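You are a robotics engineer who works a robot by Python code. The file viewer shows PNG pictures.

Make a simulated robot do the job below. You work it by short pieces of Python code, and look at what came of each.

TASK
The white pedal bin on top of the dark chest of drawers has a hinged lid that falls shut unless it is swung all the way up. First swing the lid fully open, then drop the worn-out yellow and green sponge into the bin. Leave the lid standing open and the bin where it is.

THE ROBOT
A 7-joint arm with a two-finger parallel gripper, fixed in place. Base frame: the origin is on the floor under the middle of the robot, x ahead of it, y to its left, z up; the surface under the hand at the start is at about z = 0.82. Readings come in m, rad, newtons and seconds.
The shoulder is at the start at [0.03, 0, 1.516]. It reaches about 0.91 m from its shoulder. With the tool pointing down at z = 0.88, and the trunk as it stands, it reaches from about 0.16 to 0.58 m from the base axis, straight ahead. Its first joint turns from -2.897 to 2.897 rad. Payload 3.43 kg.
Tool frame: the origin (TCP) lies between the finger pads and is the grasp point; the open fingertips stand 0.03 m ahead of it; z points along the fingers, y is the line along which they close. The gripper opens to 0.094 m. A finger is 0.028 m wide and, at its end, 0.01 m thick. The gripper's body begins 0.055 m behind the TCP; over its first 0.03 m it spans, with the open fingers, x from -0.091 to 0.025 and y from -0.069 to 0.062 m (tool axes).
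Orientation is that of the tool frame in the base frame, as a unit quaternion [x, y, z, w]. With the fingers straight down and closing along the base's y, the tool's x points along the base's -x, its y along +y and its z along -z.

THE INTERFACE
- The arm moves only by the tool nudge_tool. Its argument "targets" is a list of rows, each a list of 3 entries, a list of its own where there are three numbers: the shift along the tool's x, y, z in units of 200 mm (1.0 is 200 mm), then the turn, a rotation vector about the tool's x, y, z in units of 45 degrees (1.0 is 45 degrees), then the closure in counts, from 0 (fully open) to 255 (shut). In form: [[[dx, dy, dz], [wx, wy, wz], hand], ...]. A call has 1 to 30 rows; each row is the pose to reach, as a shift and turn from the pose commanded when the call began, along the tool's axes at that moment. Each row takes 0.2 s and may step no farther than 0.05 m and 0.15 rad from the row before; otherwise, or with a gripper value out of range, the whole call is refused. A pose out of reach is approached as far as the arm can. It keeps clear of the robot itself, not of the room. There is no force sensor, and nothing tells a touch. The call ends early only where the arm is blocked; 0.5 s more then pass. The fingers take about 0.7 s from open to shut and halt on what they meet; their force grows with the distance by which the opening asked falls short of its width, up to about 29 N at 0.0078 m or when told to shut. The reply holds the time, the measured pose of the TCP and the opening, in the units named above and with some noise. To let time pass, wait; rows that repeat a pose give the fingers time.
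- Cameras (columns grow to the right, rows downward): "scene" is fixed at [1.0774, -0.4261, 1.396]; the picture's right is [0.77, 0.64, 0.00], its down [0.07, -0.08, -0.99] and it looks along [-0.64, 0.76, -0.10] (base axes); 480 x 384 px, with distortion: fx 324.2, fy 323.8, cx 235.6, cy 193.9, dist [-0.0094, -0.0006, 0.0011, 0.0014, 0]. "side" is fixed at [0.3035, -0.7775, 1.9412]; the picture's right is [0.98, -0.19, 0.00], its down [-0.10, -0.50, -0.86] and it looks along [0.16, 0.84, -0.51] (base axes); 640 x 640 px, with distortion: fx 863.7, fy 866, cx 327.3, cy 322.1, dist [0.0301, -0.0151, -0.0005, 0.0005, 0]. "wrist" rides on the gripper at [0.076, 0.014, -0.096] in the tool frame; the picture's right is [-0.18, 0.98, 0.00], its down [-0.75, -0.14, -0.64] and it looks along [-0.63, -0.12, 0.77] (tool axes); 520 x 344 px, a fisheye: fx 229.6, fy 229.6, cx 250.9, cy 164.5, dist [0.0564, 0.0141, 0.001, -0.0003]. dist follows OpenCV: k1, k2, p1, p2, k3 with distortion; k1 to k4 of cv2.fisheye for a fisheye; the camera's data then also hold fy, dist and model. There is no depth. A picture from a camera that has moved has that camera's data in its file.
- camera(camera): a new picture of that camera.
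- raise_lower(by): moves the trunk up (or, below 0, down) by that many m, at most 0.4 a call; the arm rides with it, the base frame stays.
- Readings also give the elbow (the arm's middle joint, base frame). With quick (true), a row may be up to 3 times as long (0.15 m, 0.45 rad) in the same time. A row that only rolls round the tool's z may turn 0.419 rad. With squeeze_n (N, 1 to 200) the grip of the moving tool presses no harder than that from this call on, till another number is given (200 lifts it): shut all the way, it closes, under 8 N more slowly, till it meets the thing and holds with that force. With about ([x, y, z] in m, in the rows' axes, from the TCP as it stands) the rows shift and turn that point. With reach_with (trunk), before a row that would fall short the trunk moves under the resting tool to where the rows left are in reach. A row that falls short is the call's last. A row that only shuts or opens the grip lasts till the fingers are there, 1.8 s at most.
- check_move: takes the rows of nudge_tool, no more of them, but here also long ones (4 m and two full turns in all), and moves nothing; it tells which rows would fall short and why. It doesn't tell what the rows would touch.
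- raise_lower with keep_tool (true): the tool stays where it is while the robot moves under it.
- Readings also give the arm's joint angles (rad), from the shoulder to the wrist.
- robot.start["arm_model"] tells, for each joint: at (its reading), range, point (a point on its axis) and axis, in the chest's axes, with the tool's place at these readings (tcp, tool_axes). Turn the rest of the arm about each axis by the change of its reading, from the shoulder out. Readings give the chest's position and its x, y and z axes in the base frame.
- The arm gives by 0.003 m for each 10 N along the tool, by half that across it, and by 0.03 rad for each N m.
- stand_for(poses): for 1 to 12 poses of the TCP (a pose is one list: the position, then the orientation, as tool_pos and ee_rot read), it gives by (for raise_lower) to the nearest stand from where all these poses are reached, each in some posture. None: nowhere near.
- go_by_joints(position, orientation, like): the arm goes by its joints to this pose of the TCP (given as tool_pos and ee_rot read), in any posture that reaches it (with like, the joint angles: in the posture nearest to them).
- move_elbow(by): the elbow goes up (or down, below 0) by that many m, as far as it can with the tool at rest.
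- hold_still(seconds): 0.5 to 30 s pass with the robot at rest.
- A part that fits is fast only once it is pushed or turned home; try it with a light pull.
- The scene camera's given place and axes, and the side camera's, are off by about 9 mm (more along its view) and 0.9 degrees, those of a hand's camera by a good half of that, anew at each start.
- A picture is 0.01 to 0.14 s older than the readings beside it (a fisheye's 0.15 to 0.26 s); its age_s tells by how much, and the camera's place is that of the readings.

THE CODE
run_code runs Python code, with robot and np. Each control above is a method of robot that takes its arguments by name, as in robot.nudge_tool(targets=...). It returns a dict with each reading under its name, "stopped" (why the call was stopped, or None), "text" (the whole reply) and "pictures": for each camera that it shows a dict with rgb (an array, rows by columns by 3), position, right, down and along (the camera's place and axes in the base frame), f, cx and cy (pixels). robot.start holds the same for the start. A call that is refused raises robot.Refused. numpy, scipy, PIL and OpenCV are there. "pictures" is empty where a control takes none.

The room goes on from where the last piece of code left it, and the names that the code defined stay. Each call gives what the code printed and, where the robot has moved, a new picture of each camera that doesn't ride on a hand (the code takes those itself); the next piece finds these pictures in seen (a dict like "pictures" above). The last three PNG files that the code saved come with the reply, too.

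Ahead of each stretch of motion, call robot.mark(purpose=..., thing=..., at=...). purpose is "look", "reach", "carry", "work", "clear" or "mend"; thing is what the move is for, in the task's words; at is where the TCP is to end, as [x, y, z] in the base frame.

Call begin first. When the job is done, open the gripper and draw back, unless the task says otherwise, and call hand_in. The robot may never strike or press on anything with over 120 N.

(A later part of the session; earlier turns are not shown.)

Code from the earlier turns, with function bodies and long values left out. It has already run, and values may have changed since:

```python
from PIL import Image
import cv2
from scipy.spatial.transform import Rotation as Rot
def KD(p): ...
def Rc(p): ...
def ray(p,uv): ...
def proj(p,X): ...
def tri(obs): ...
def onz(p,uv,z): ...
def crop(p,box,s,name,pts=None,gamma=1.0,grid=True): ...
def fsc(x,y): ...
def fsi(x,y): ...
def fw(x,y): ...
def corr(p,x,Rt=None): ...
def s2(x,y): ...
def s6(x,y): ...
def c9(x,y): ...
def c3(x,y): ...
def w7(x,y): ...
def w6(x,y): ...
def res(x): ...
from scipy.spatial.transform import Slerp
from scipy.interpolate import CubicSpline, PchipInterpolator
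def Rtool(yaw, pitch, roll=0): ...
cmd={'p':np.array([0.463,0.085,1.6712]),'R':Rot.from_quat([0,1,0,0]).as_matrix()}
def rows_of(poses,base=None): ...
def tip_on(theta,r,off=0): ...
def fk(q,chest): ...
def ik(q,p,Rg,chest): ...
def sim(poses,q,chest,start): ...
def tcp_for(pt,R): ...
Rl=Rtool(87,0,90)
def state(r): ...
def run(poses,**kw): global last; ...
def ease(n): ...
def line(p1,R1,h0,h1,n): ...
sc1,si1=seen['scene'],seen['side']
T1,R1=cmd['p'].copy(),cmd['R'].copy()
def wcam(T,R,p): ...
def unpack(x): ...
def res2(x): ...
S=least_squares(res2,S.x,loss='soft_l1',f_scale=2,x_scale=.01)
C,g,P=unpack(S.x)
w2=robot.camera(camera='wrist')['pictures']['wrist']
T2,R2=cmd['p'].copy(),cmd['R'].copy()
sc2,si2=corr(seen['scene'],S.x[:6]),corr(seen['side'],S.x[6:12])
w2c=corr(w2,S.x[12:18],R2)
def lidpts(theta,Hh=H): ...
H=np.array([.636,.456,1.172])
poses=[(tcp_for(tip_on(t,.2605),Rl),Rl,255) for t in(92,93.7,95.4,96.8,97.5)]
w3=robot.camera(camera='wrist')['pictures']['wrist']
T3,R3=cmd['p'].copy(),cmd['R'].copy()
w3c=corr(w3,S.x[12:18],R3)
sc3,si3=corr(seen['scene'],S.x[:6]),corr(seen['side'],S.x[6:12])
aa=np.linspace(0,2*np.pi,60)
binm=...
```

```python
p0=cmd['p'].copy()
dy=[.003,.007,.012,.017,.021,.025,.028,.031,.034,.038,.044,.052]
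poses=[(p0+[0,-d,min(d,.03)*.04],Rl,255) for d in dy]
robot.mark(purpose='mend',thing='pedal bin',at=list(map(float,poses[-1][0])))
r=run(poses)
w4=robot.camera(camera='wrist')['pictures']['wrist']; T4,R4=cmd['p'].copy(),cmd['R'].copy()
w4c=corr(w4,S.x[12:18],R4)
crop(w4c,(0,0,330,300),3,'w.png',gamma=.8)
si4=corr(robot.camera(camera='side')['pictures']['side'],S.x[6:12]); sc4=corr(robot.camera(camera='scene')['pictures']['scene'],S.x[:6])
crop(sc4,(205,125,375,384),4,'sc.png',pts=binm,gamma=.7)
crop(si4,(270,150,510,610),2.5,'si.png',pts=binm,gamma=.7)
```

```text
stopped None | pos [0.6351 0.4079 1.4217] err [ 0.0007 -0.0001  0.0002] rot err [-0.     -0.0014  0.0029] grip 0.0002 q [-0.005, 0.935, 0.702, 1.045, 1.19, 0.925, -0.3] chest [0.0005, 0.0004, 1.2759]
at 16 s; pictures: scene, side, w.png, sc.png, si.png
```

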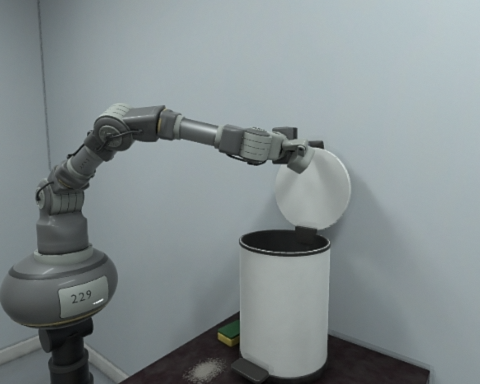

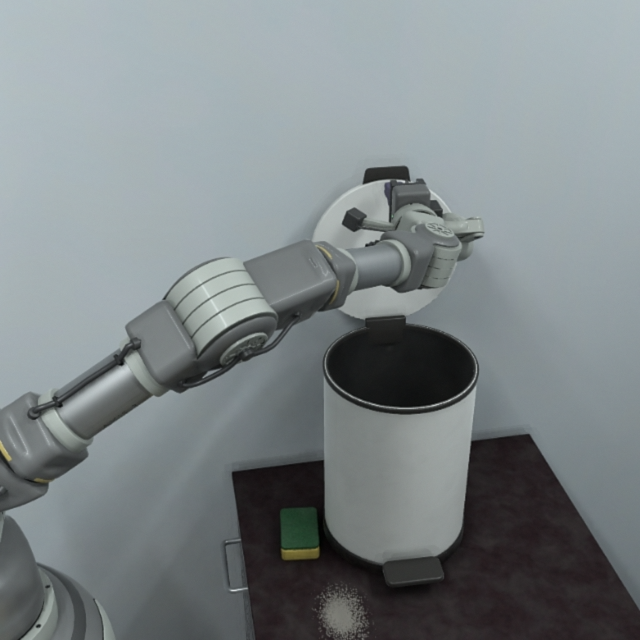

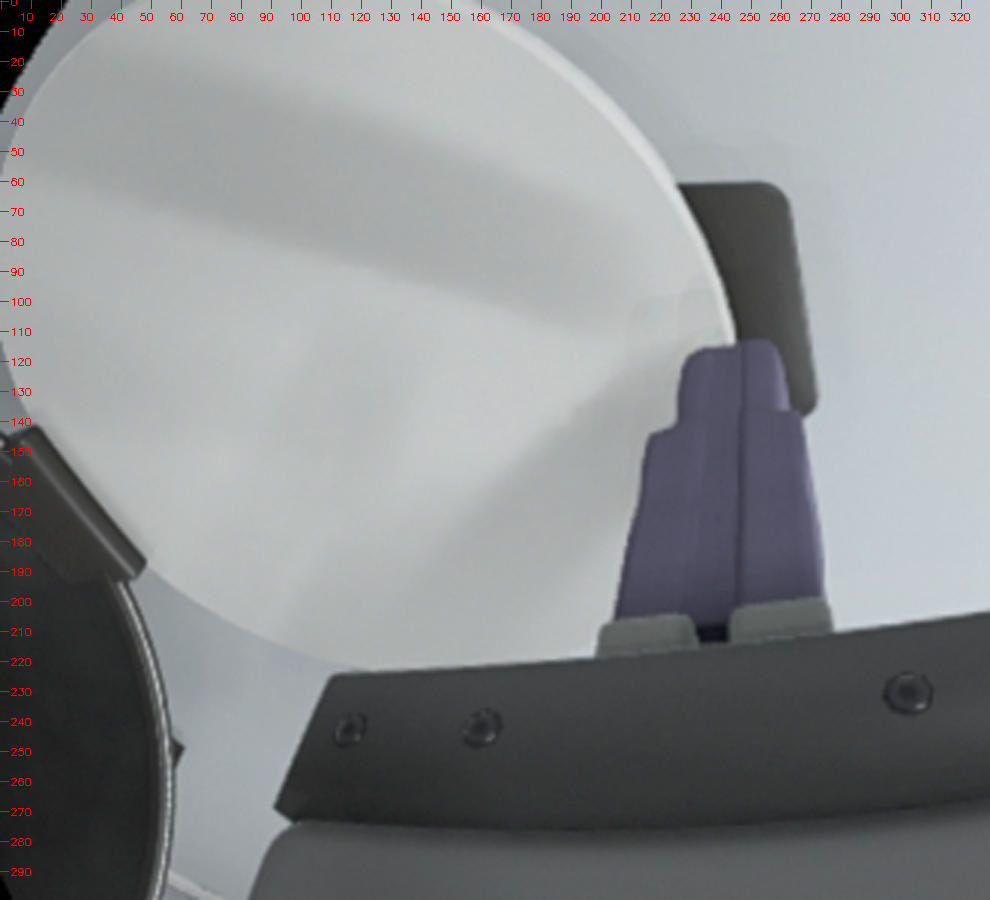

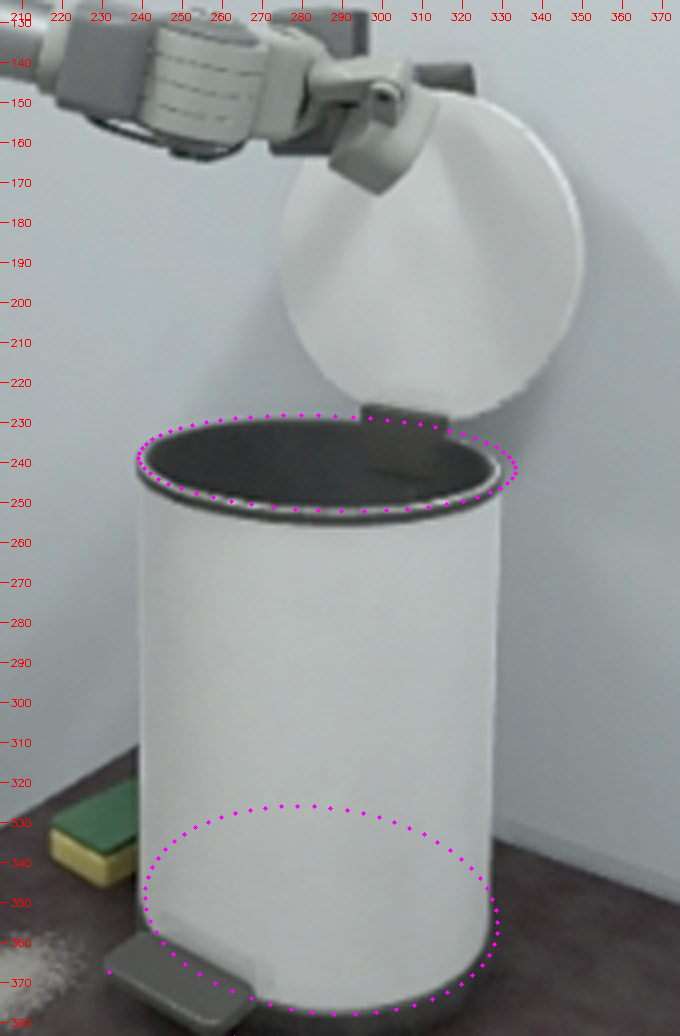

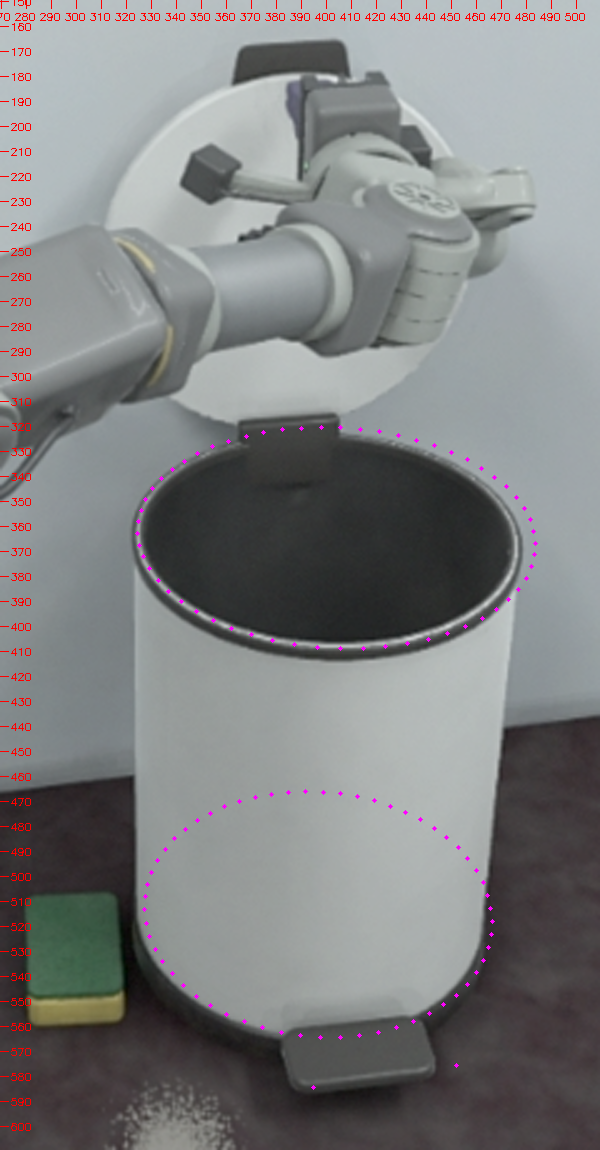

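```python
def box(x,y,z,n=5):
    G=np.array(np.meshgrid(np.linspace(*x,n),np.linspace(*y,n),np.linspace(*z,n))).reshape(3,-1).T
    on=lambda v,r:(np.isclose(v,r[0])|np.isclose(v,r[1])).astype(int)
    return G[on(G[:,0],x)+on(G[:,1],y)+on(G[:,2],z)>=2]
def hand(w):
    d={}
    d['tips']=np.r_[box((-.014,.014),(w/2,w/2+.01),(.005,.03)),box((-.014,.014),(-w/2-.01,-w/2),(.005,.03))]
    d['fingers']=np.r_[box((-.015,.015),(w/2,w/2+.016),(-.055,.005)),box((-.015,.015),(-w/2-.016,-w/2),(-.055,.005))]
    d['body']=box((-.025,.025),(-.069,.062),(-.11,-.055))
    d['housing']=np.r_[box((-.091,-.04),(-.05,.045),(-.085,-.058)),box((-.125,-.04),(-.05,.045),(-.14,-.085))]
    d['cam']=box((.06,.105),(-.005,.04),(-.135,-.088))
    d['wrist']=box((-.06,.06),(-.065,.065),(-.26,-.14))
    return d
hp=np.concatenate([v for k,v in hand(0).items() if k!='wrist'])
crop(corr(sc1,S.x[:6]),(150,230,290,340),7,'sc.png',pts=T1+hp@R1.T)
crop(si4,(320,160,500,290),6,'si.png',pts=T4+hp@R4.T)
# shift of the bin: compare the same features before and after
im=np.hstack([cv2.resize(p['rgb'][490:600,270:480],None,fx=3,fy=3,interpolation=cv2.INTER_CUBIC) for p in(si2,si4)])
Image.fromarray((255*(im/255.)**.6).astype(np.uint8)).save('cmp.png')
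def match(a,b,bx):
    A=cv2.resize(a['rgb'][bx[1]:bx[3],bx[0]:bx[2]],None,fx=8,fy=8,interpolation=cv2.INTER_CUBIC)
    B=cv2.resize(b['rgb'][bx[1]-12:bx[3]+12,bx[0]-12:bx[2]+12],None,fx=8,fy=8,interpolation=cv2.INTER_CUBIC)
    m=cv2.matchTemplate(B,A,cv2.TM_CCOEFF_NORMED); return np.array(cv2.minMaxLoc(m)[3])/8-12
for nm,bx,z in[('rim left',(318,340,350,395),1.165),('rim right',(455,340,492,395),1.165),('rim front',(350,392,460,420),1.165),('pedal',(385,552,455,590),.865),('hinge',(360,312,410,335),1.17)]:
    d=match(si2,si4,bx); c=np.array([(bx[0]+bx[2])/2,(bx[1]+bx[3])/2]); print(nm,d,onz(si4,c+d,z)-onz(si4,c,z))
print('tab now',tri([(w4c,(262,60)),(si4,(365.3,168))]),tri([(w4c,(272.5,138)),(si4,(407.5,165)),(sc4,(322.3,140))]))
```

```text
rim left [-3.25  0.  ] [-0.005  0.001  0.   ]
rim right [-3.5   -0.375] [-0.0051  0.0021  0.    ]
rim front [-3.625 -0.25 ] [-0.0051  0.0016  0.    ]
pedal [-6.625  0.375] [-0.0107  0.0013  0.    ]
hinge [-0.125 -0.5  ] [0.0002 0.0016 0.    ]
tab now (array([0.602 , 0.478 , 1.4394]), [array([ 0. , -0.2]), array([0.1, 0. ])]) (array([0.6708, 0.4749, 1.4388]), [array([ 0.3, -1.9]), array([1.1, 0.8]), array([-0.1, -0.2])])
at 16 s; pictures: sc.png, si.png, cmp.png
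```

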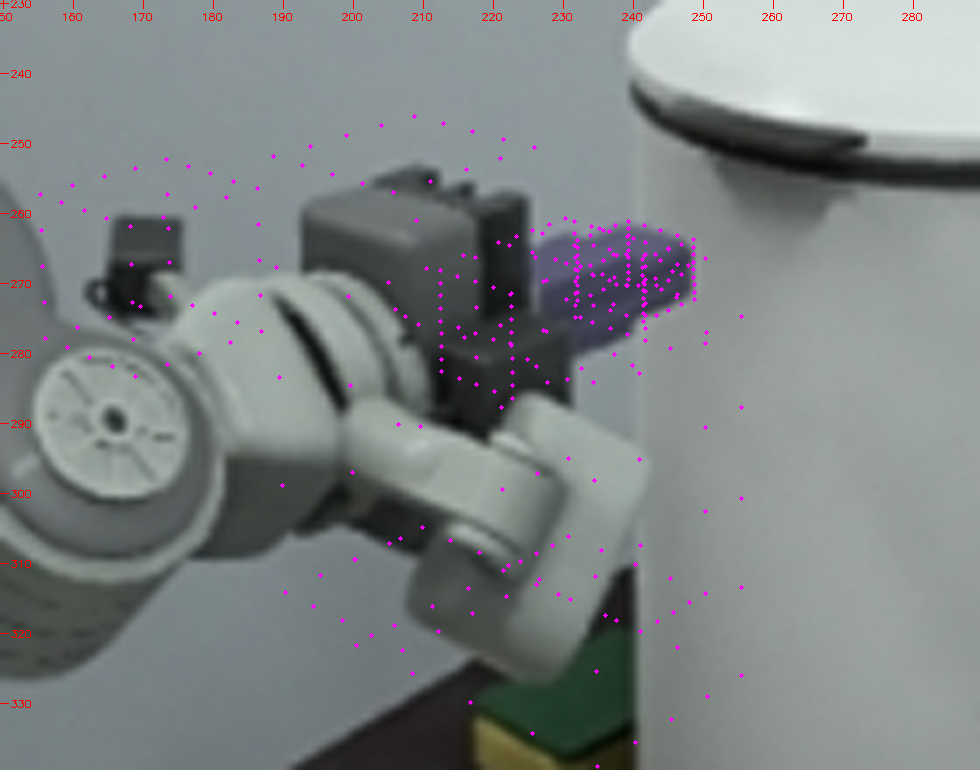

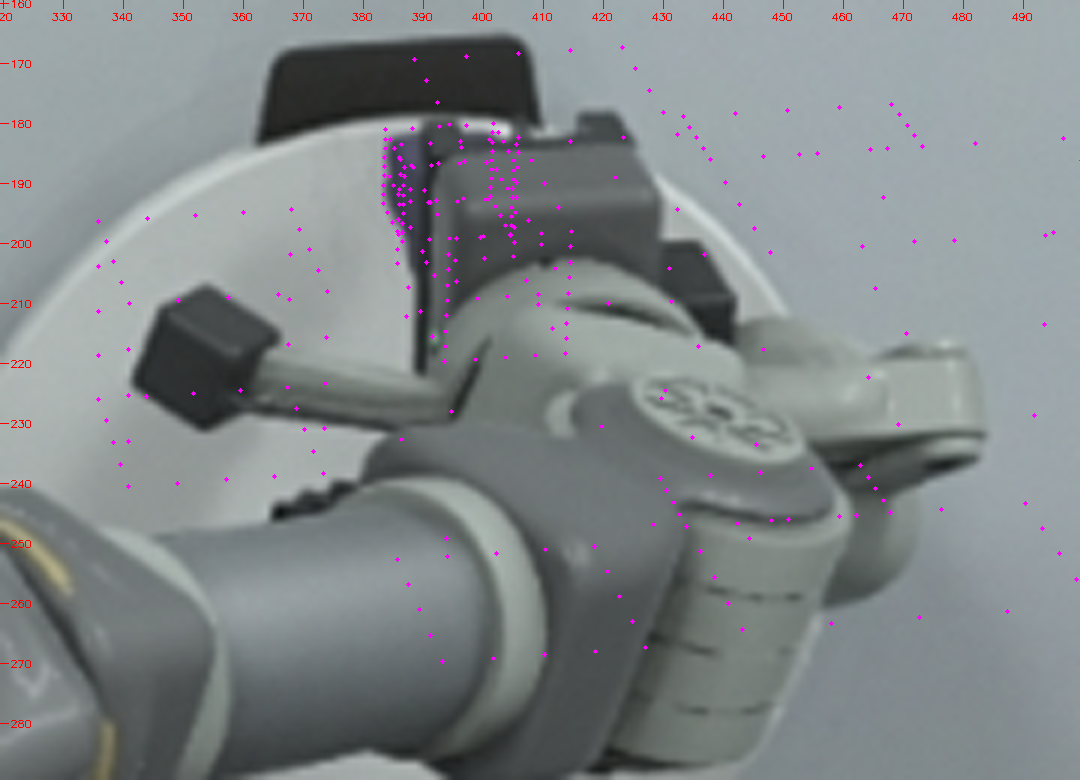

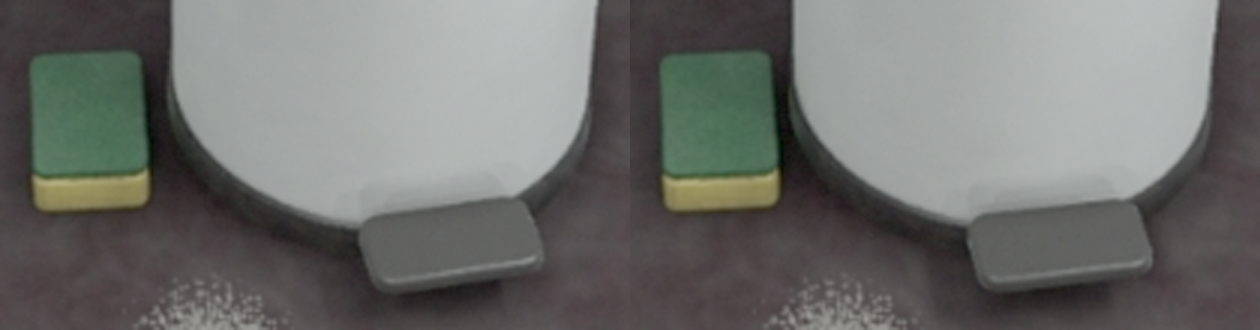

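```python
BC=np.array([.6304,.3335]); BR=.126; ZT=.819
def hand(w):
    d={}
    d['tips']=np.r_[box((-.014,.014),(w/2,w/2+.01),(.005,.03)),box((-.014,.014),(-w/2-.01,-w/2),(.005,.03))]
    d['fingers']=np.r_[box((-.015,.015),(w/2,w/2+.016),(-.055,.005)),box((-.015,.015),(-w/2-.016,-w/2),(-.055,.005))]
    d['body']=box((-.025,.025),(-.062,.062),(-.11,-.055),9)
    d['housing']=np.r_[box((-.091,-.025),(-.069,.03),(-.085,-.058)),box((-.12,-.04),(-.069,.03),(-.14,-.085))]
    d['cam']=box((.06,.105),(-.005,.04),(-.135,-.088))
    d['wrist']=box((-.06,.06),(-.065,.065),(-.26,-.14))
    return d
def clear(p,R,w,extra=None):
    out={}; Hd=hand(w)
    if extra is not None: Hd['sponge']=extra
    for k,v in Hd.items():
        X=p+v@R.T; dr=np.linalg.norm(X[:,:2]-BC,axis=1)-BR; dz=X[:,2]-1.172
        db=np.where((dr>0)&(dz>0),np.hypot(dr,dz),np.maximum(dr,dz))
        out[k]=(round(db.min(),3),round(X[:,2].min()-ZT,3),round(.455-X[:,1].max(),3))
    return out
SN=(P['spNL']+P['spNR'])/2; SF=(P['spFL']+P['spFR'])/2; ax=(SF-SN)/np.linalg.norm(SF-SN); print(SN,SF,np.degrees(np.arctan2(ax[1],ax[0])))
def grasp(pitch,yaw,depth,side=0,h=.005):
    R=Rtool(yaw,pitch,180); p=np.radians(pitch)
    t=SN+ax*(depth-.03*np.cos(p)-.014*np.sin(p))+side*np.array([ax[1],-ax[0],0]); t[2]=ZT+h+.03*np.sin(p)+.014*np.cos(p); return t,R
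for pitch in(52,57,62):
    for depth in(.026,.032):
        t,R=grasp(pitch,83,depth,-.002); print(pitch,depth,t,clear(t,R,.080))
```

```text
[0.4536 0.2788 0.852 ] [0.4648 0.3751 0.8519] 83.35196952619117
52 0.026 [0.4512 0.2756 0.8563] {'tips': (np.float64(0.005), np.float64(0.005), np.float64(0.144)), 'fingers': (np.float64(0.006), np.float64(0.024), np.float64(0.158)), 'body': (np.float64(0.017), np.float64(0.065), np.float64(0.186)), 'housing': (np.float64(0.069), np.float64(0.027), np.float64(0.226)), 'cam': (np.float64(0.014), np.float64(0.144), np.float64(0.15)), 'wrist': (np.float64(0.033), np.float64(0.111), np.float64(0.21))}
52 0.032 [0.4519 0.2815 0.8563] {'tips': (np.float64(0.003), np.float64(0.005), np.float64(0.138)), 'fingers': (np.float64(0.003), np.float64(0.024), np.float64(0.152)), 'body': (np.float64(0.014), np.float64(0.065), np.float64(0.18)), 'housing': (np.float64(0.065), np.float64(0.027), np.float64(0.22)), 'cam': (np.float64(0.012), np.float64(0.144), np.float64(0.145)), 'wrist': (np.float64(0.028), np.float64(0.111), np.float64(0.204))}
57 0.026 [0.4514 0.277  0.8568] {'tips': (np.float64(0.005), np.float64(0.005), np.float64(0.144)), 'fingers': (np.float64(0.005), np.float64(0.025), np.float64(0.156)), 'body': (np.float64(0.013), np.float64(0.07), np.float64(0.179)), 'housing': (np.float64(0.066), np.float64(0.037), np.float64(0.222)), 'cam': (np.float64(0.01), np.float64(0.144), np.float64(0.138)), 'wrist': (np.float64(0.022), np.float64(0.123), np.float64(0.196))}
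57 0.032 [0.4521 0.2829 0.8568] {'tips': (np.float64(0.003), np.float64(0.005), np.float64(0.138)), 'fingers': (np.float64(0.002), np.float64(0.025), np.float64(0.15)), 'body': (np.float64(0.01), np.float64(0.07), np.float64(0.173)), 'housing': (np.float64(0.062), np.float64(0.037), np.float64(0.216)), 'cam': (np.float64(0.009), np.float64(0.144), np.float64(0.132)), 'wrist': (np.float64(0.018), np.float64(0.123), np.float64(0.19))}
62 0.026 [0.4516 0.2786 0.8571] {'tips': (np.float64(0.005), np.float64(0.005), np.float64(0.144)), 'fingers': (np.float64(0.004), np.float64(0.027), np.float64(0.154)), 'body': (np.float64(0.009), np.float64(0.075), np.float64(0.173)), 'housing': (np.float64(0.063), np.float64(0.047), np.float64(0.217)), 'cam': (np.float64(0.007), np.float64(0.144), np.float64(0.125)), 'wrist': (np.float64(0.012), np.float64(0.134), np.float64(0.181))}
62 0.032 [0.4522 0.2846 0.8571] {'tips': (np.float64(0.003), np.float64(0.005), np.float64(0.138)), 'fingers': (np.float64(0.001), np.float64(0.027), np.float64(0.148)), 'body': (np.float64(0.006), np.float64(0.075), np.float64(0.167)), 'housing': (np.float64(0.059), np.float64(0.047), np.float64(0.211)), 'cam': (np.float64(0.006), np.float64(0.144), np.float64(0.119)), 'wrist': (np.float64(0.009), np.float64(0.134), np.float64(0.175))}
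at 16 s; pictures: none, as the robot has not moved
```

```python
def curve(pts,R1,h0,h1,n,rot=(0,1),hr=(0,1)):
    pts=np.array([cmd['p']]+list(pts)); d=np.r_[0,np.cumsum(np.linalg.norm(np.diff(pts,axis=0),axis=1))]
    cs=CubicSpline(d/d[-1],pts,bc_type='natural'); sl=Slerp([0,1],Rot.from_matrix([cmd['R'],R1]))
    f=lambda s,r:float(np.clip((s-r[0])/(r[1]-r[0]),0,1))
    return [(cs(s),sl(f(s,rot)).as_matrix(),h0+(h1-h0)*f(s,hr)) for s in ease(n)]
def report(poses,extra=None):
    pp,RR=cmd['p'],cmd['R']
    for p,R,h in poses:
        c=clear(p,R,.094*(1-h/255),extra); k=min(c,key=lambda k:c[k][0])
        print(np.round(p,3),'step %.3f %.3f'%(np.linalg.norm(p-pp),Rot.from_matrix(RR.T@R).magnitude()),int(h),'bin',k,c[k][0],'top',min(v[1] for v in c.values()),'lid',min(v[2] for v in c.values())); pp,RR=p,R
G,Rs=grasp(52,83,.026,-.002)
PG=G-.06*Rs[:,2]
path=curve([[.605,.325,1.40],[.515,.205,1.26],[.452,.185,1.06],PG],Rs,255,38,22,rot=(.03,.9),hr=(.2,.8))
report(path); print(robot.check_move(targets=rows_of(path+[(G,Rs,38)]))['text'])
```

```text
[0.63  0.395 1.419] step 0.014 0.000 255 bin housing 0.178 top 0.531 lid 0.029
[0.625 0.378 1.416] step 0.018 0.035 255 bin housing 0.172 top 0.525 lid 0.046
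[0.618 0.357 1.411] step 0.023 0.070 255 bin housing 0.163 top 0.516 lid 0.066
[0.609 0.333 1.403] step 0.026 0.082 255 bin housing 0.152 top 0.505 lid 0.09
[0.597 0.309 1.392] step 0.030 0.092 255 bin housing 0.137 top 0.489 lid 0.114
[0.584 0.284 1.375] step 0.033 0.101 249 bin housing 0.121 top 0.469 lid 0.138
[0.568 0.261 1.353] step 0.036 0.109 230 bin housing 0.104 top 0.446 lid 0.16
[0.551 0.239 1.326] step 0.038 0.115 210 bin housing 0.099 top 0.418 lid 0.181
[0.533 0.221 1.295] step 0.041 0.119 189 bin tips 0.088 top 0.388 lid 0.199
[0.515 0.205 1.26 ] step 0.042 0.122 168 bin tips 0.06 top 0.357 lid 0.214
[0.499 0.193 1.223] step 0.042 0.124 146 bin tips 0.052 top 0.325 lid 0.226
[0.484 0.185 1.186] step 0.042 0.124 124 bin tips 0.041 top 0.294 lid 0.235
[0.471 0.18  1.147] step 0.040 0.122 103 bin tips 0.046 top 0.264 lid 0.24
[0.461 0.18  1.11 ] step 0.039 0.119 82 bin tips 0.05 top 0.236 lid 0.242
[0.454 0.183 1.073] step 0.037 0.115 62 bin tips 0.05 top 0.21 lid 0.241
[0.449 0.189 1.039] step 0.035 0.109 43 bin tips 0.047 top 0.18 lid 0.233
[0.447 0.198 1.008] step 0.033 0.101 38 bin tips 0.044 top 0.152 lid 0.223
[0.446 0.208 0.979] step 0.030 0.092 38 bin tips 0.04 top 0.127 lid 0.212
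[0.446 0.218 0.954] step 0.027 0.042 38 bin tips 0.035 top 0.103 lid 0.202
[0.446 0.226 0.933] step 0.023 0.000 38 bin tips 0.03 top 0.082 lid 0.193
[0.446 0.234 0.916] step 0.019 0.000 38 bin tips 0.026 top 0.065 lid 0.186
[0.447 0.239 0.904] step 0.014 0.000 38 bin tips 0.023 top 0.052 lid 0.181
every row is in reach
at 16 s; pictures: scene, side
```

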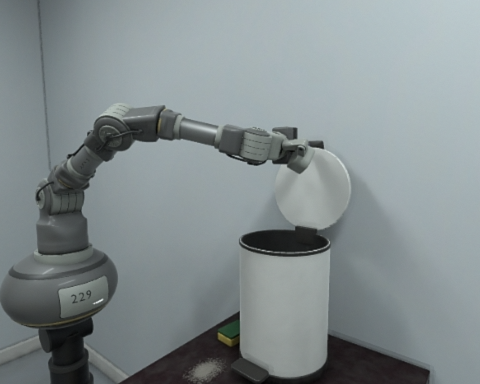

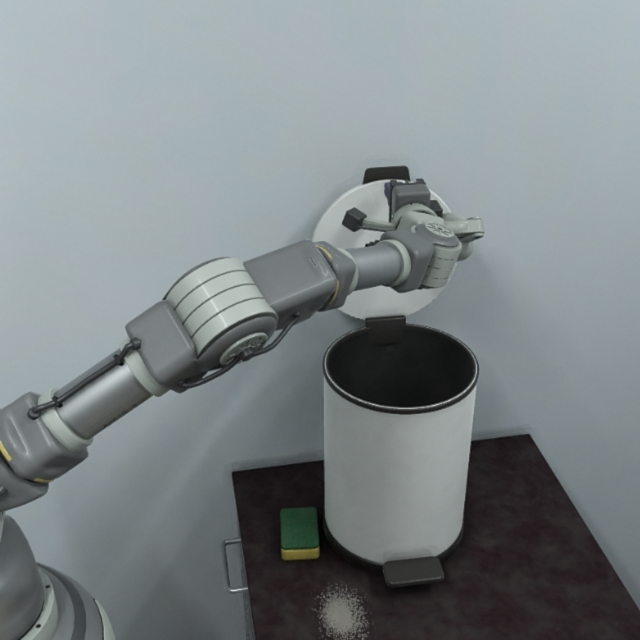

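```python
robot.mark(purpose='reach',thing='yellow and green sponge',at=list(map(float,G)))
r=run(path)
w5=robot.camera(camera='wrist')['pictures']['wrist']; T5,R5=cmd['p'].copy(),cmd['R'].copy()
w5c=corr(w5,S.x[12:18],R5)
aa=np.linspace(2.3,4.4,30)
m=np.r_[[P[k] for k in('spNL','spNR','spFL','spFR')],np.c_[BC[0]+BR*np.cos(aa),BC[1]+BR*np.sin(aa),.849+0*aa],G+hand(.08)['tips']@Rs.T]
crop(w5c,(110,0,420,230),3.4,'w.png',pts=m,gamma=.7)
crop(w5c,(110,0,420,230),3.4,'w2.png',gamma=.6)
```

```text
stopped None | pos [0.4469 0.2379 0.9014] err [ 0.0002 -0.001  -0.0021] rot err [-0.0022 -0.      0.0009] grip 0.0802 q [0.063, 1.201, 0.384, 1.902, 1.796, 0.298, -0.033] chest [-0.0002, 0.0011, 1.2775]
at 21 s; pictures: scene, side, w.png, w2.png
```

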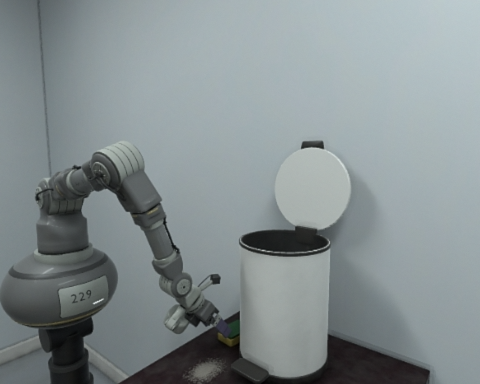

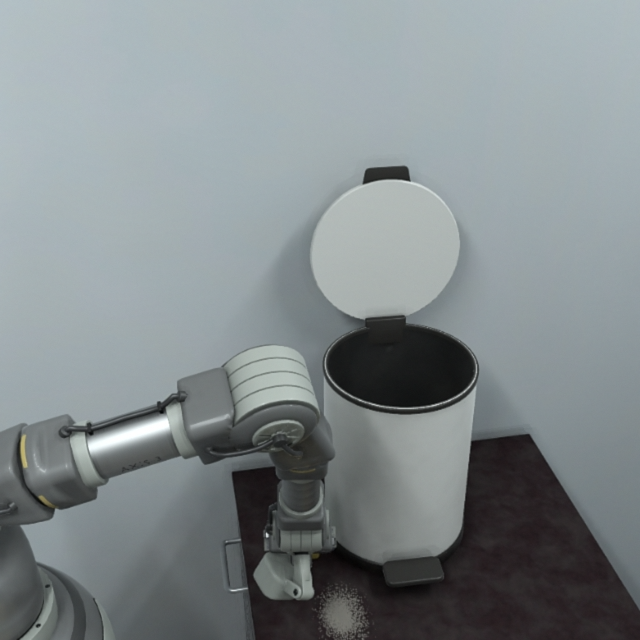

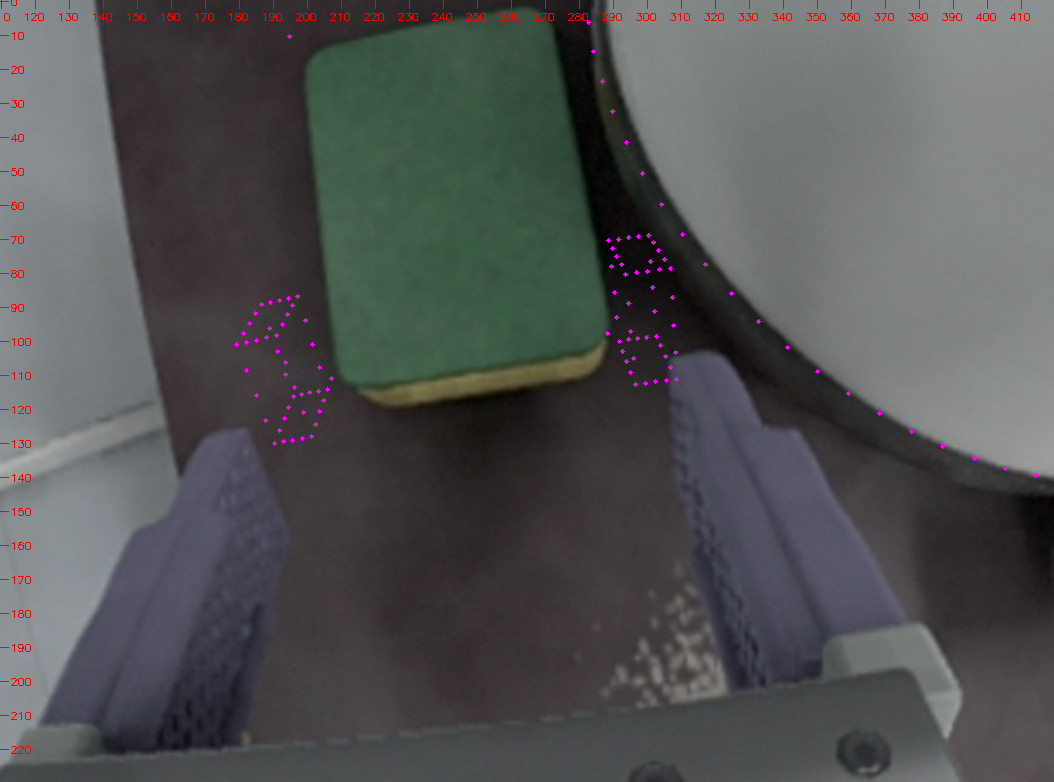

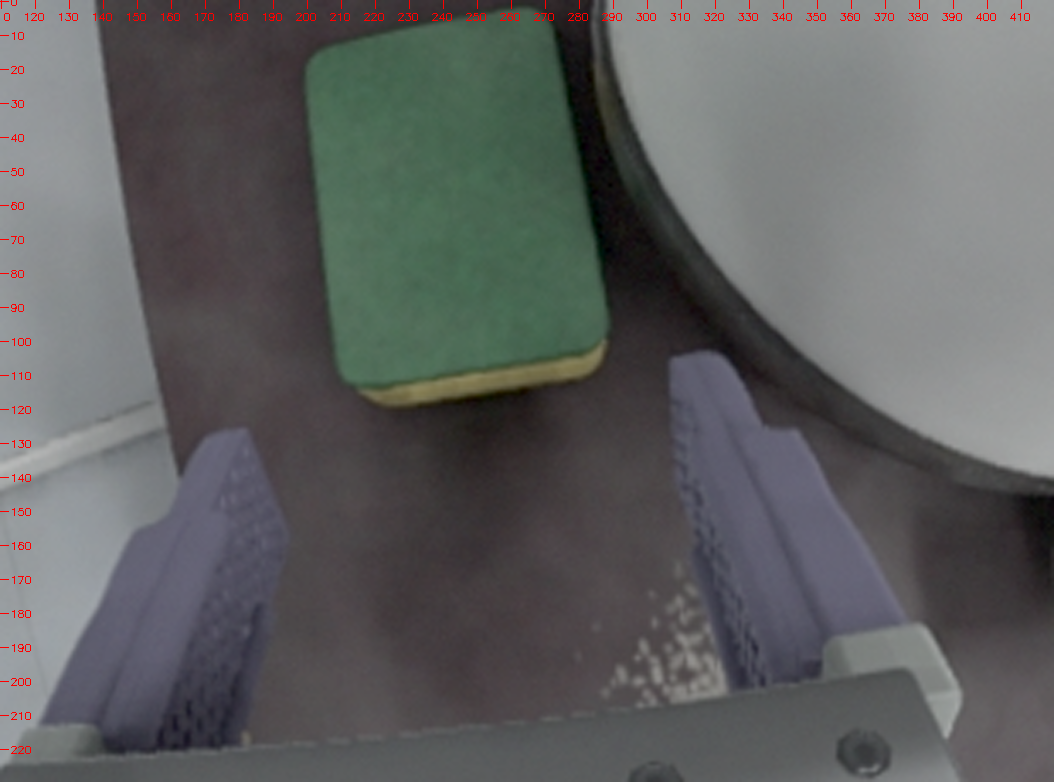

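```python
u=Rs[:,1]; v=np.array([-u[1],u[0],0])
for nm,L in[('left',[(200,22),(203.5,60),(208.6,102)]),('right',[(273.5,12),(281.5,52),(289,92)]),('near',[(222,113),(250,107.7),(278,103.3)]),('far',[(210,13),(260,2.5)]),('ring',[(286,25),(291,45),(300,62),(311,79),(325,95)])]:
    print(nm,[np.round([(onz(w5c,a,.851 if nm!='ring' else .845)-G)@u,(onz(w5c,a,.851 if nm!='ring' else .845)-G)@v],4) for a in L])
print('fingers',proj(w5c,[T5+R5@[.014,s*.040,.03] for s in(-1,1)]))
```

```text
left [array([-0.0284,  0.0865]), array([-0.0288,  0.0484]), array([-0.0287,  0.0109])]
right [array([0.0361, 0.0818]), array([0.036 , 0.0426]), array([0.0361, 0.008 ])]
near [array([-0.0189, -0.0001]), array([0.0039, 0.0002]), array([0.0261, 0.0003])]
far [array([-0.0185,  0.0935]), array([0.0263, 0.094 ])]
ring [array([0.045 , 0.0706]), array([0.0456, 0.0506]), array([0.0502, 0.0341]), array([0.0565, 0.0181]), array([0.0656, 0.0032])]
fingers [[179.7695 120.1812]
 [302.7347  99.2911]]
at 21 s; pictures: none, as the robot has not moved
```

```python
G2=G+.0005*u
robot.mark(purpose='reach',thing='yellow and green sponge',at=list(map(float,G2)))
p0=cmd['p'].copy()
poses=[(p0+(G2-p0)*s,Rs,50) for s in(.12,.32,.55,.75,.9,.98,1.)]+[(G2,Rs,255)]
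r=run(poses,squeeze_n=20)
w6p=robot.camera(camera='wrist')['pictures']['wrist']
crop(w6p,(110,0,420,260),3.2,'w.png',gamma=.6)
```

```text
stopped None | pos [0.4524 0.2745 0.8557] err [ 0.0007 -0.001  -0.0006] rot err [0.0023 0.0015 0.    ] grip 0.0265 q [-0.033, 1.332, 0.372, 1.758, 1.864, 0.297, -0.063] chest [-0.0003, 0.001, 1.2775]
at 25 s; pictures: scene, side, w.png
```

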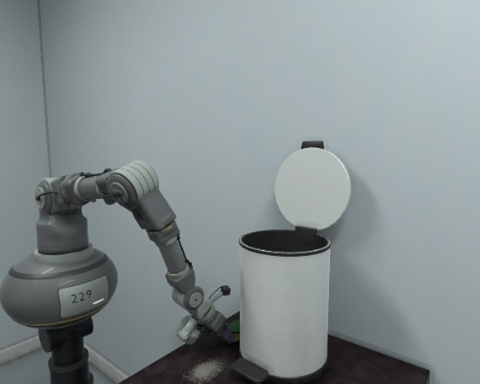

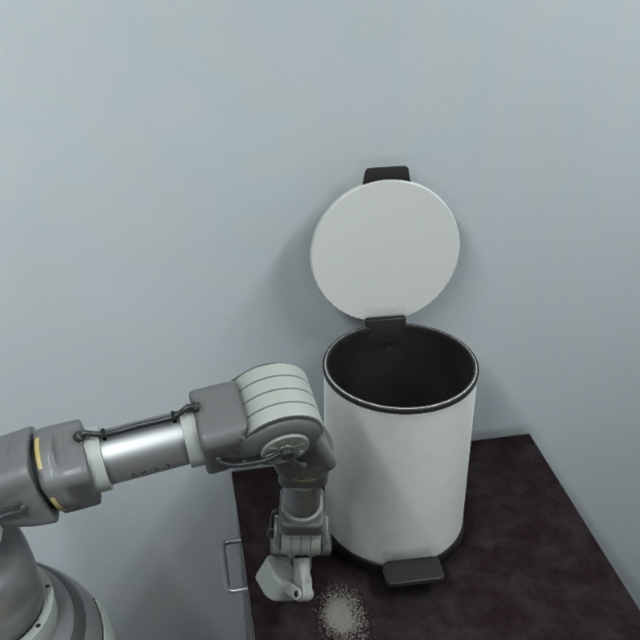

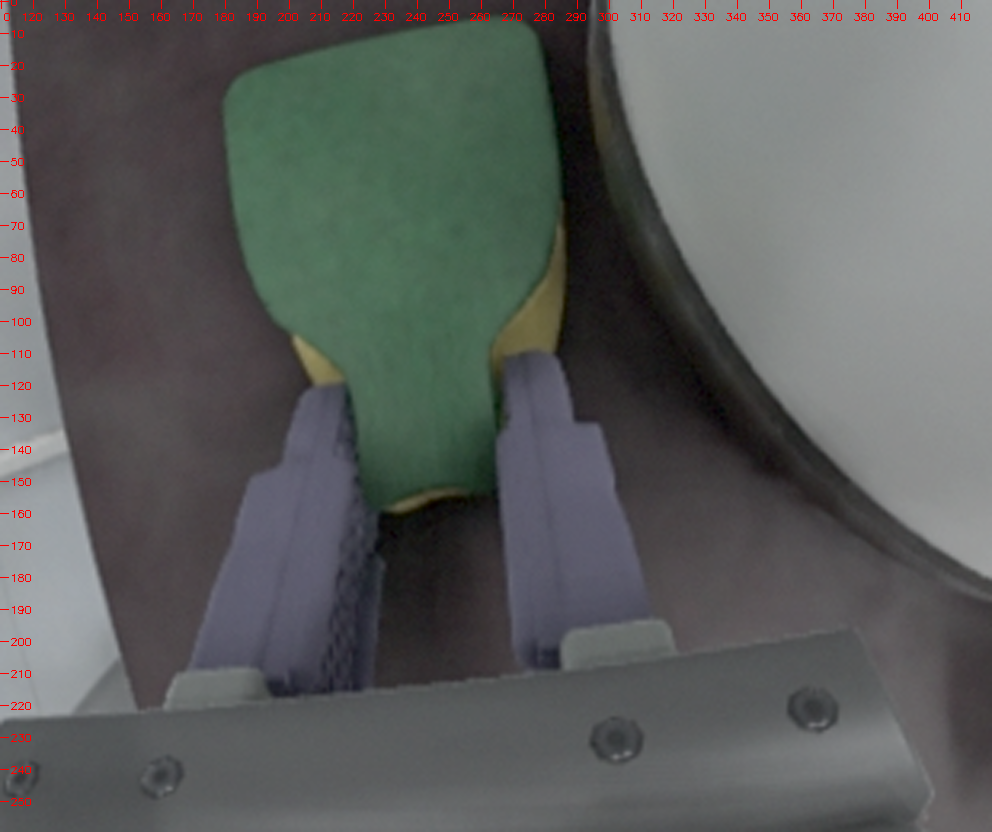

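```python
sp=(np.array([G2+u*a+v*b+[0,0,c] for a in(-.034,0,.034) for b in(0,.025,.05,.075,.097) for c in(-.037,-.004)])-G2)@Rs
Rd=Rtool(80,66,180); D=np.array([.624,.292,1.195])
path2=curve([[.443,.262,.91],[.432,.243,1.05],[.445,.24,1.19],[.50,.255,1.275],[.575,.278,1.275],D],Rd,255,255,22,rot=(.45,1))
pp=cmd['p']
for p,R,h in path2:
    c=clear(p,R,.027,sp); k=min(c,key=lambda k:c[k][0]); print(np.round(p,3),'%.3f'%np.linalg.norm(p-pp),k,c[k][0],'housing',c['housing'][0],'lid',min(x[2] for x in c.values()),'sponge max r %.3f'%np.linalg.norm((p+sp@R.T)[:,:2]-BC,axis=1).max()); pp=p
print(robot.check_move(targets=rows_of(path2))['text'])
sim(path2[2::3],np.array(last['joint angles']),np.array([0,0,1.2765]),(cmd['p'],cmd['R']))
```

```text
[0.45  0.272 0.868] 0.012 sponge 0.012 housing 0.072 lid 0.082 sponge max r 0.222
[0.447 0.268 0.884] 0.017 sponge 0.014 housing 0.077 lid 0.086 sponge max r 0.226
[0.444 0.263 0.904] 0.021 sponge 0.017 housing 0.082 lid 0.091 sponge max r 0.230
[0.441 0.258 0.927] 0.024 sponge 0.019 housing 0.088 lid 0.096 sponge max r 0.234
[0.438 0.254 0.954] 0.028 sponge 0.022 housing 0.093 lid 0.101 sponge max r 0.239
[0.435 0.249 0.984] 0.030 sponge 0.024 housing 0.098 lid 0.105 sponge max r 0.243
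[0.433 0.246 1.016] 0.032 sponge 0.026 housing 0.101 lid 0.109 sponge max r 0.246
[0.432 0.243 1.05 ] 0.034 sponge 0.027 housing 0.104 lid 0.112 sponge max r 0.248
[0.432 0.241 1.086] 0.035 sponge 0.027 housing 0.106 lid 0.114 sponge max r 0.249
[0.433 0.239 1.122] 0.036 sponge 0.025 housing 0.106 lid 0.115 sponge max r 0.248
[0.438 0.239 1.158] 0.037 sponge 0.02 housing 0.104 lid 0.116 sponge max r 0.244
[0.447 0.24  1.196] 0.038 sponge 0.012 housing 0.11 lid 0.114 sponge max r 0.236
[0.46  0.244 1.231] 0.038 sponge 0.015 housing 0.124 lid 0.111 sponge max r 0.222
[0.481 0.249 1.261] 0.036 sponge 0.042 housing 0.138 lid 0.106 sponge max r 0.202
[0.509 0.258 1.279] 0.034 sponge 0.058 housing 0.141 lid 0.098 sponge max r 0.174
[0.541 0.267 1.284] 0.034 sponge 0.061 housing 0.135 lid 0.088 sponge max r 0.141
[0.57  0.276 1.278] 0.031 sponge 0.053 housing 0.124 lid 0.08 sponge max r 0.112
[0.59  0.283 1.263] 0.026 sponge 0.036 housing 0.108 lid 0.074 sponge max r 0.091
[0.604 0.286 1.244] 0.024 sponge 0.015 housing 0.09 lid 0.07 sponge max r 0.079
[0.613 0.289 1.224] 0.022 sponge -0.005 housing 0.072 lid 0.068 sponge max r 0.070
[0.619 0.291 1.208] 0.018 sponge -0.023 housing 0.056 lid 0.066 sponge max r 0.065
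[0.624 0.292 1.195] 0.013 sponge -0.036 housing 0.045 lid 0.065 sponge max r 0.062
every row is in reach
[0.444 0.263 0.904] [ 0.    1.2   0.39  1.89  1.87  0.29 -0.05] 0.0 elb [0.38 0.01 1.38] wr [0.43 0.14 1.07]
[0.435 0.249 0.984] [0.11 1.   0.49 2.04 1.69 0.23 0.15] 0.0 elb [ 0.35 -0.02  1.44] wr [0.42 0.12 1.15]
[0.432 0.241 1.086] [0.06 0.68 0.42 2.13 1.27 0.37 0.72] 0.0 elb [ 0.29 -0.    1.54] wr [0.42 0.12 1.25]
[0.447 0.24  1.196] [-0.12  0.41  0.21  2.05  0.9   0.61  1.27] 0.0 elb [0.21 0.03 1.6 ] wr [0.43 0.12 1.36]
[0.509 0.258 1.279] [-0.26  0.41  0.07  1.7   0.6   0.86  1.69] 0.0 elb [0.2  0.05 1.59] wr [0.49 0.15 1.45]
[0.59  0.283 1.263] [-0.33  0.66  0.01  1.31  0.49  0.99  1.84] 0.0 elb [0.27 0.08 1.54] wr [0.58 0.19 1.45]
[0.619 0.291 1.208] [-0.35  0.81 -0.01  1.19  0.46  0.97  1.86] 0.0001 elb [0.3 0.1 1.5] wr [0.6  0.21 1.39]
at 25 s; pictures: scene, side
```

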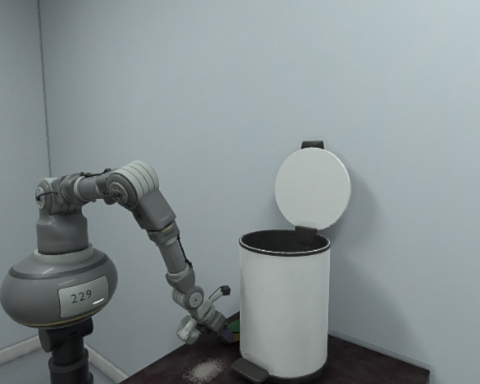

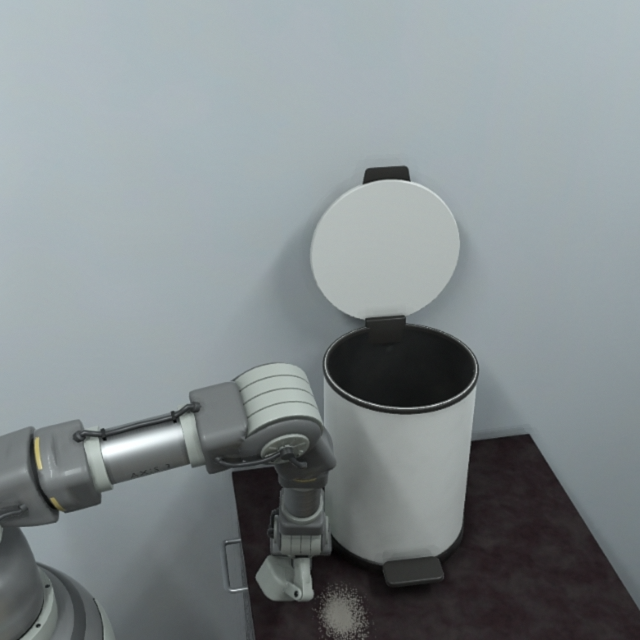

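```python
path2=curve([[.442,.260,.91],[.428,.238,1.05],[.434,.236,1.21],[.495,.253,1.292],[.575,.278,1.282],D],Rd,255,255,22,rot=(.45,1))
cl=[clear(p,R,.027,sp)['sponge'][0] for p,R,h in path2]; print(np.array(cl))
assert min(cl[2:17])>=.018
robot.mark(purpose='carry',thing='yellow and green sponge',at=list(map(float,D)))
r=run(path2)
w7p=robot.camera(camera='wrist')['pictures']['wrist']
crop(w7p,(0,0,520,344),2,'w.png',gamma=.6,grid=False)
```

```text
[ 0.012  0.015  0.018  0.02   0.023  0.026  0.029  0.032  0.035  0.036
  0.032  0.023  0.035  0.061  0.075  0.073  0.06   0.04   0.018 -0.004
 -0.023 -0.036]
stopped None | pos [0.6262 0.2915 1.1937] err [ 0.0022 -0.0005 -0.0013] rot err [-0.0031 -0.0015 -0.0009] grip 0.0226 q [-0.325, 0.846, 0.04, 1.162, 0.405, 0.955, 1.887] chest [-0.0001, 0.0013, 1.2774]
at 30 s; pictures: scene, side, w.png
```

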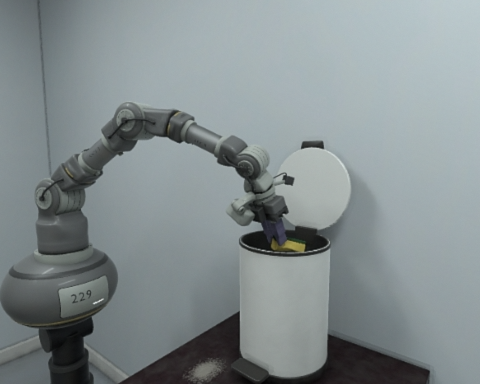

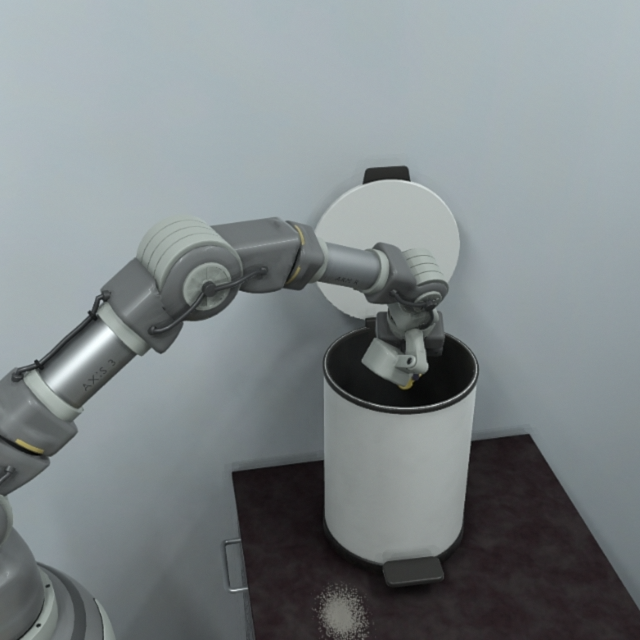

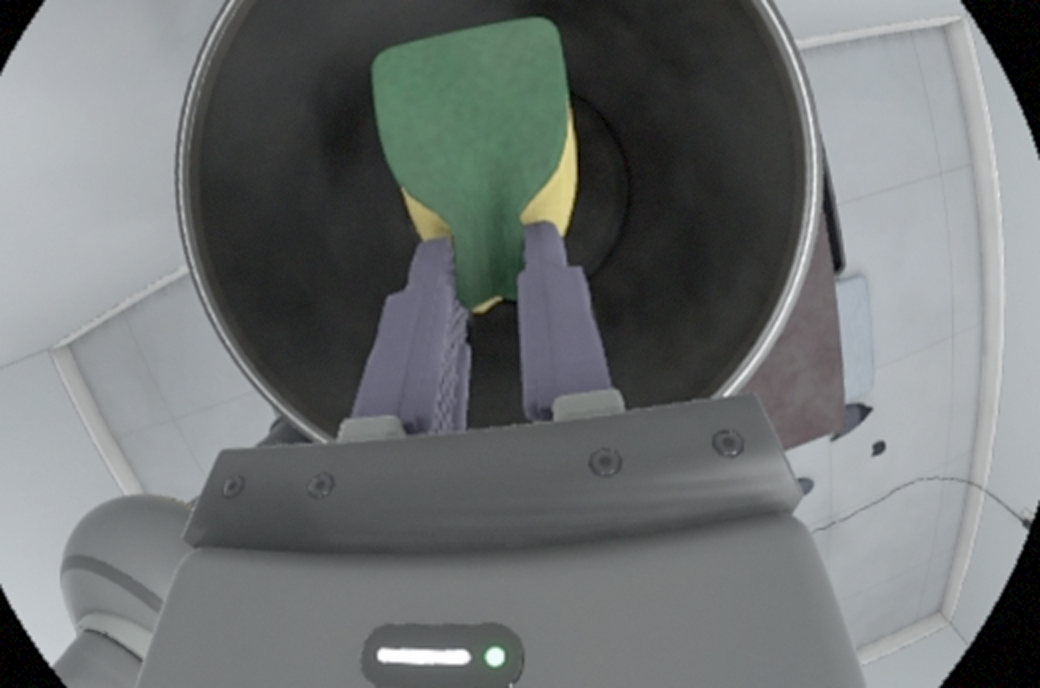

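```python
OUT=np.array([.54,.17,1.37])
robot.mark(purpose='clear',thing='yellow and green sponge',at=list(map(float,OUT)))
r=run([(D,Rd,0)])
w8=robot.camera(camera='wrist')['pictures']['wrist']
crop(w8,(0,0,520,344),2,'w.png',gamma=.6,grid=False)
```

```text
stopped None | pos [0.6265 0.2911 1.1935] err [ 0.0025 -0.0009 -0.0015] rot err [-0.0043 -0.     -0.0007] grip 0.0939 q [-0.325, 0.848, 0.04, 1.162, 0.405, 0.955, 1.887] chest [-0.0001, 0.0012, 1.2773]
at 31 s; pictures: scene, side, w.png
```

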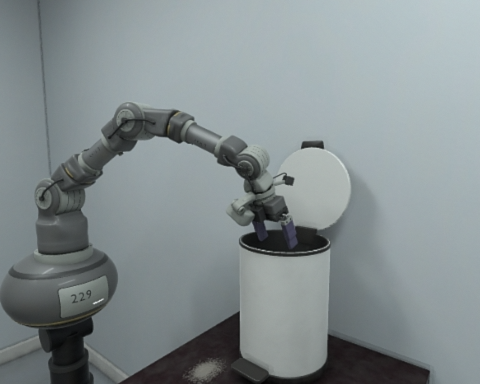

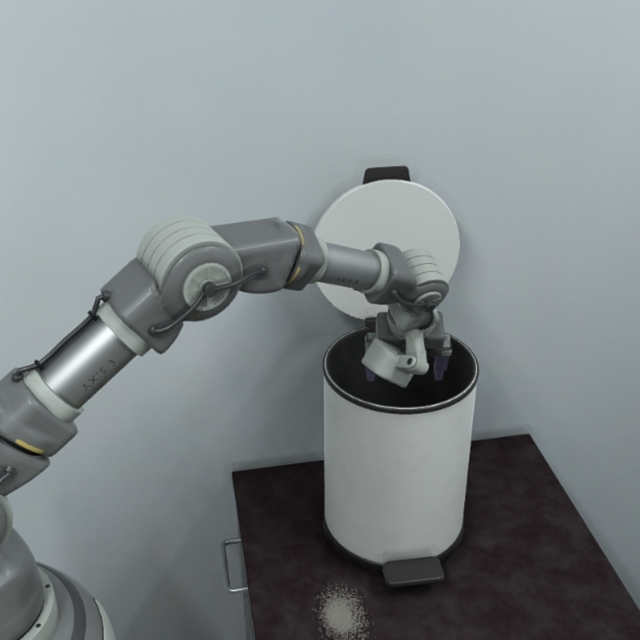

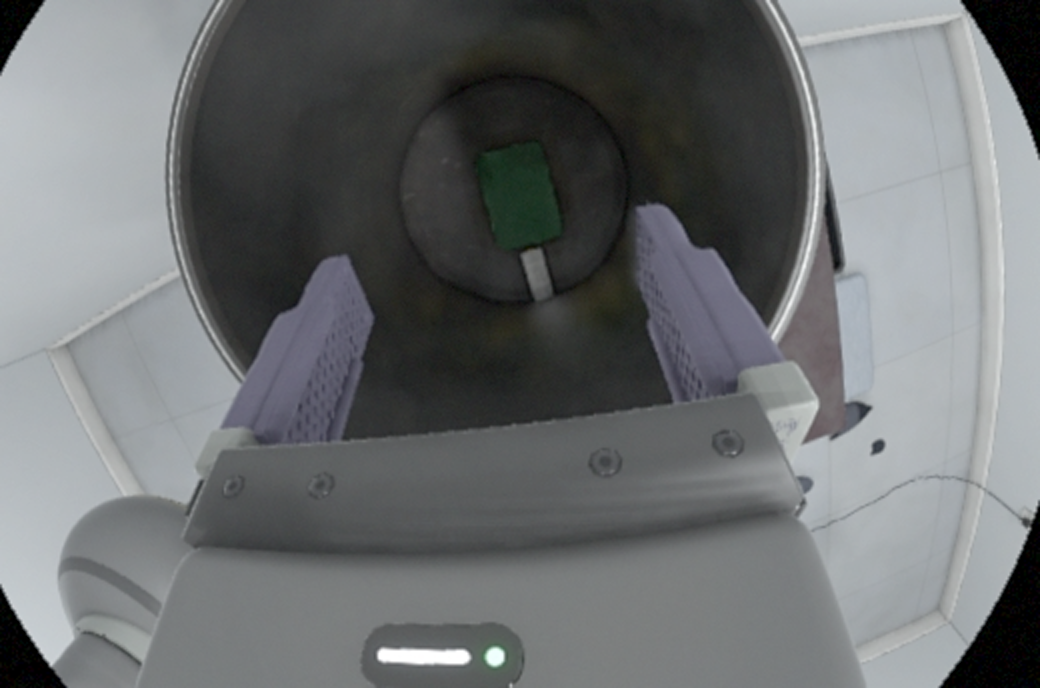

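```python
path3=curve([[.612,.262,1.27],OUT],Rd,0,0,9)
print([min(v[0] for v in clear(p,R,.094).values()) for p,R,h in path3])
robot.mark(purpose='clear',thing='pedal bin',at=list(map(float,OUT)))
r=run(path3)
w9=robot.camera(camera='wrist')['pictures']['wrist']
si9=corr(robot.camera(camera='side')['pictures']['side'],S.x[6:12])
crop(w9,(0,0,520,344),2,'w.png',gamma=.7,grid=False)
for nm,bx in[('tab',(358,162,384,184)),('pedal',(382,552,448,590)),('rim',(350,392,460,420))]: print(nm,match(si4,si9,bx))
```

```text
[np.float64(0.004), np.float64(0.026), np.float64(0.053), np.float64(0.08), np.float64(0.105), np.float64(0.126), np.float64(0.145), np.float64(0.162), np.float64(0.173)]
stopped None | pos [0.5404 0.1692 1.37  ] err [ 0.0004 -0.0008  0.    ] rot err [-0.0031 -0.0015 -0.0009] grip 0.0939 q [-0.171, 0.374, 0.005, 1.438, 0.415, 1.206, 1.796] chest [-0.0001, 0.0012, 1.2773]
tab [-12.   -5.5]
pedal [0. 0.]
rim [0.125 0.   ]
at 34 s; pictures: scene, side, w.png
```

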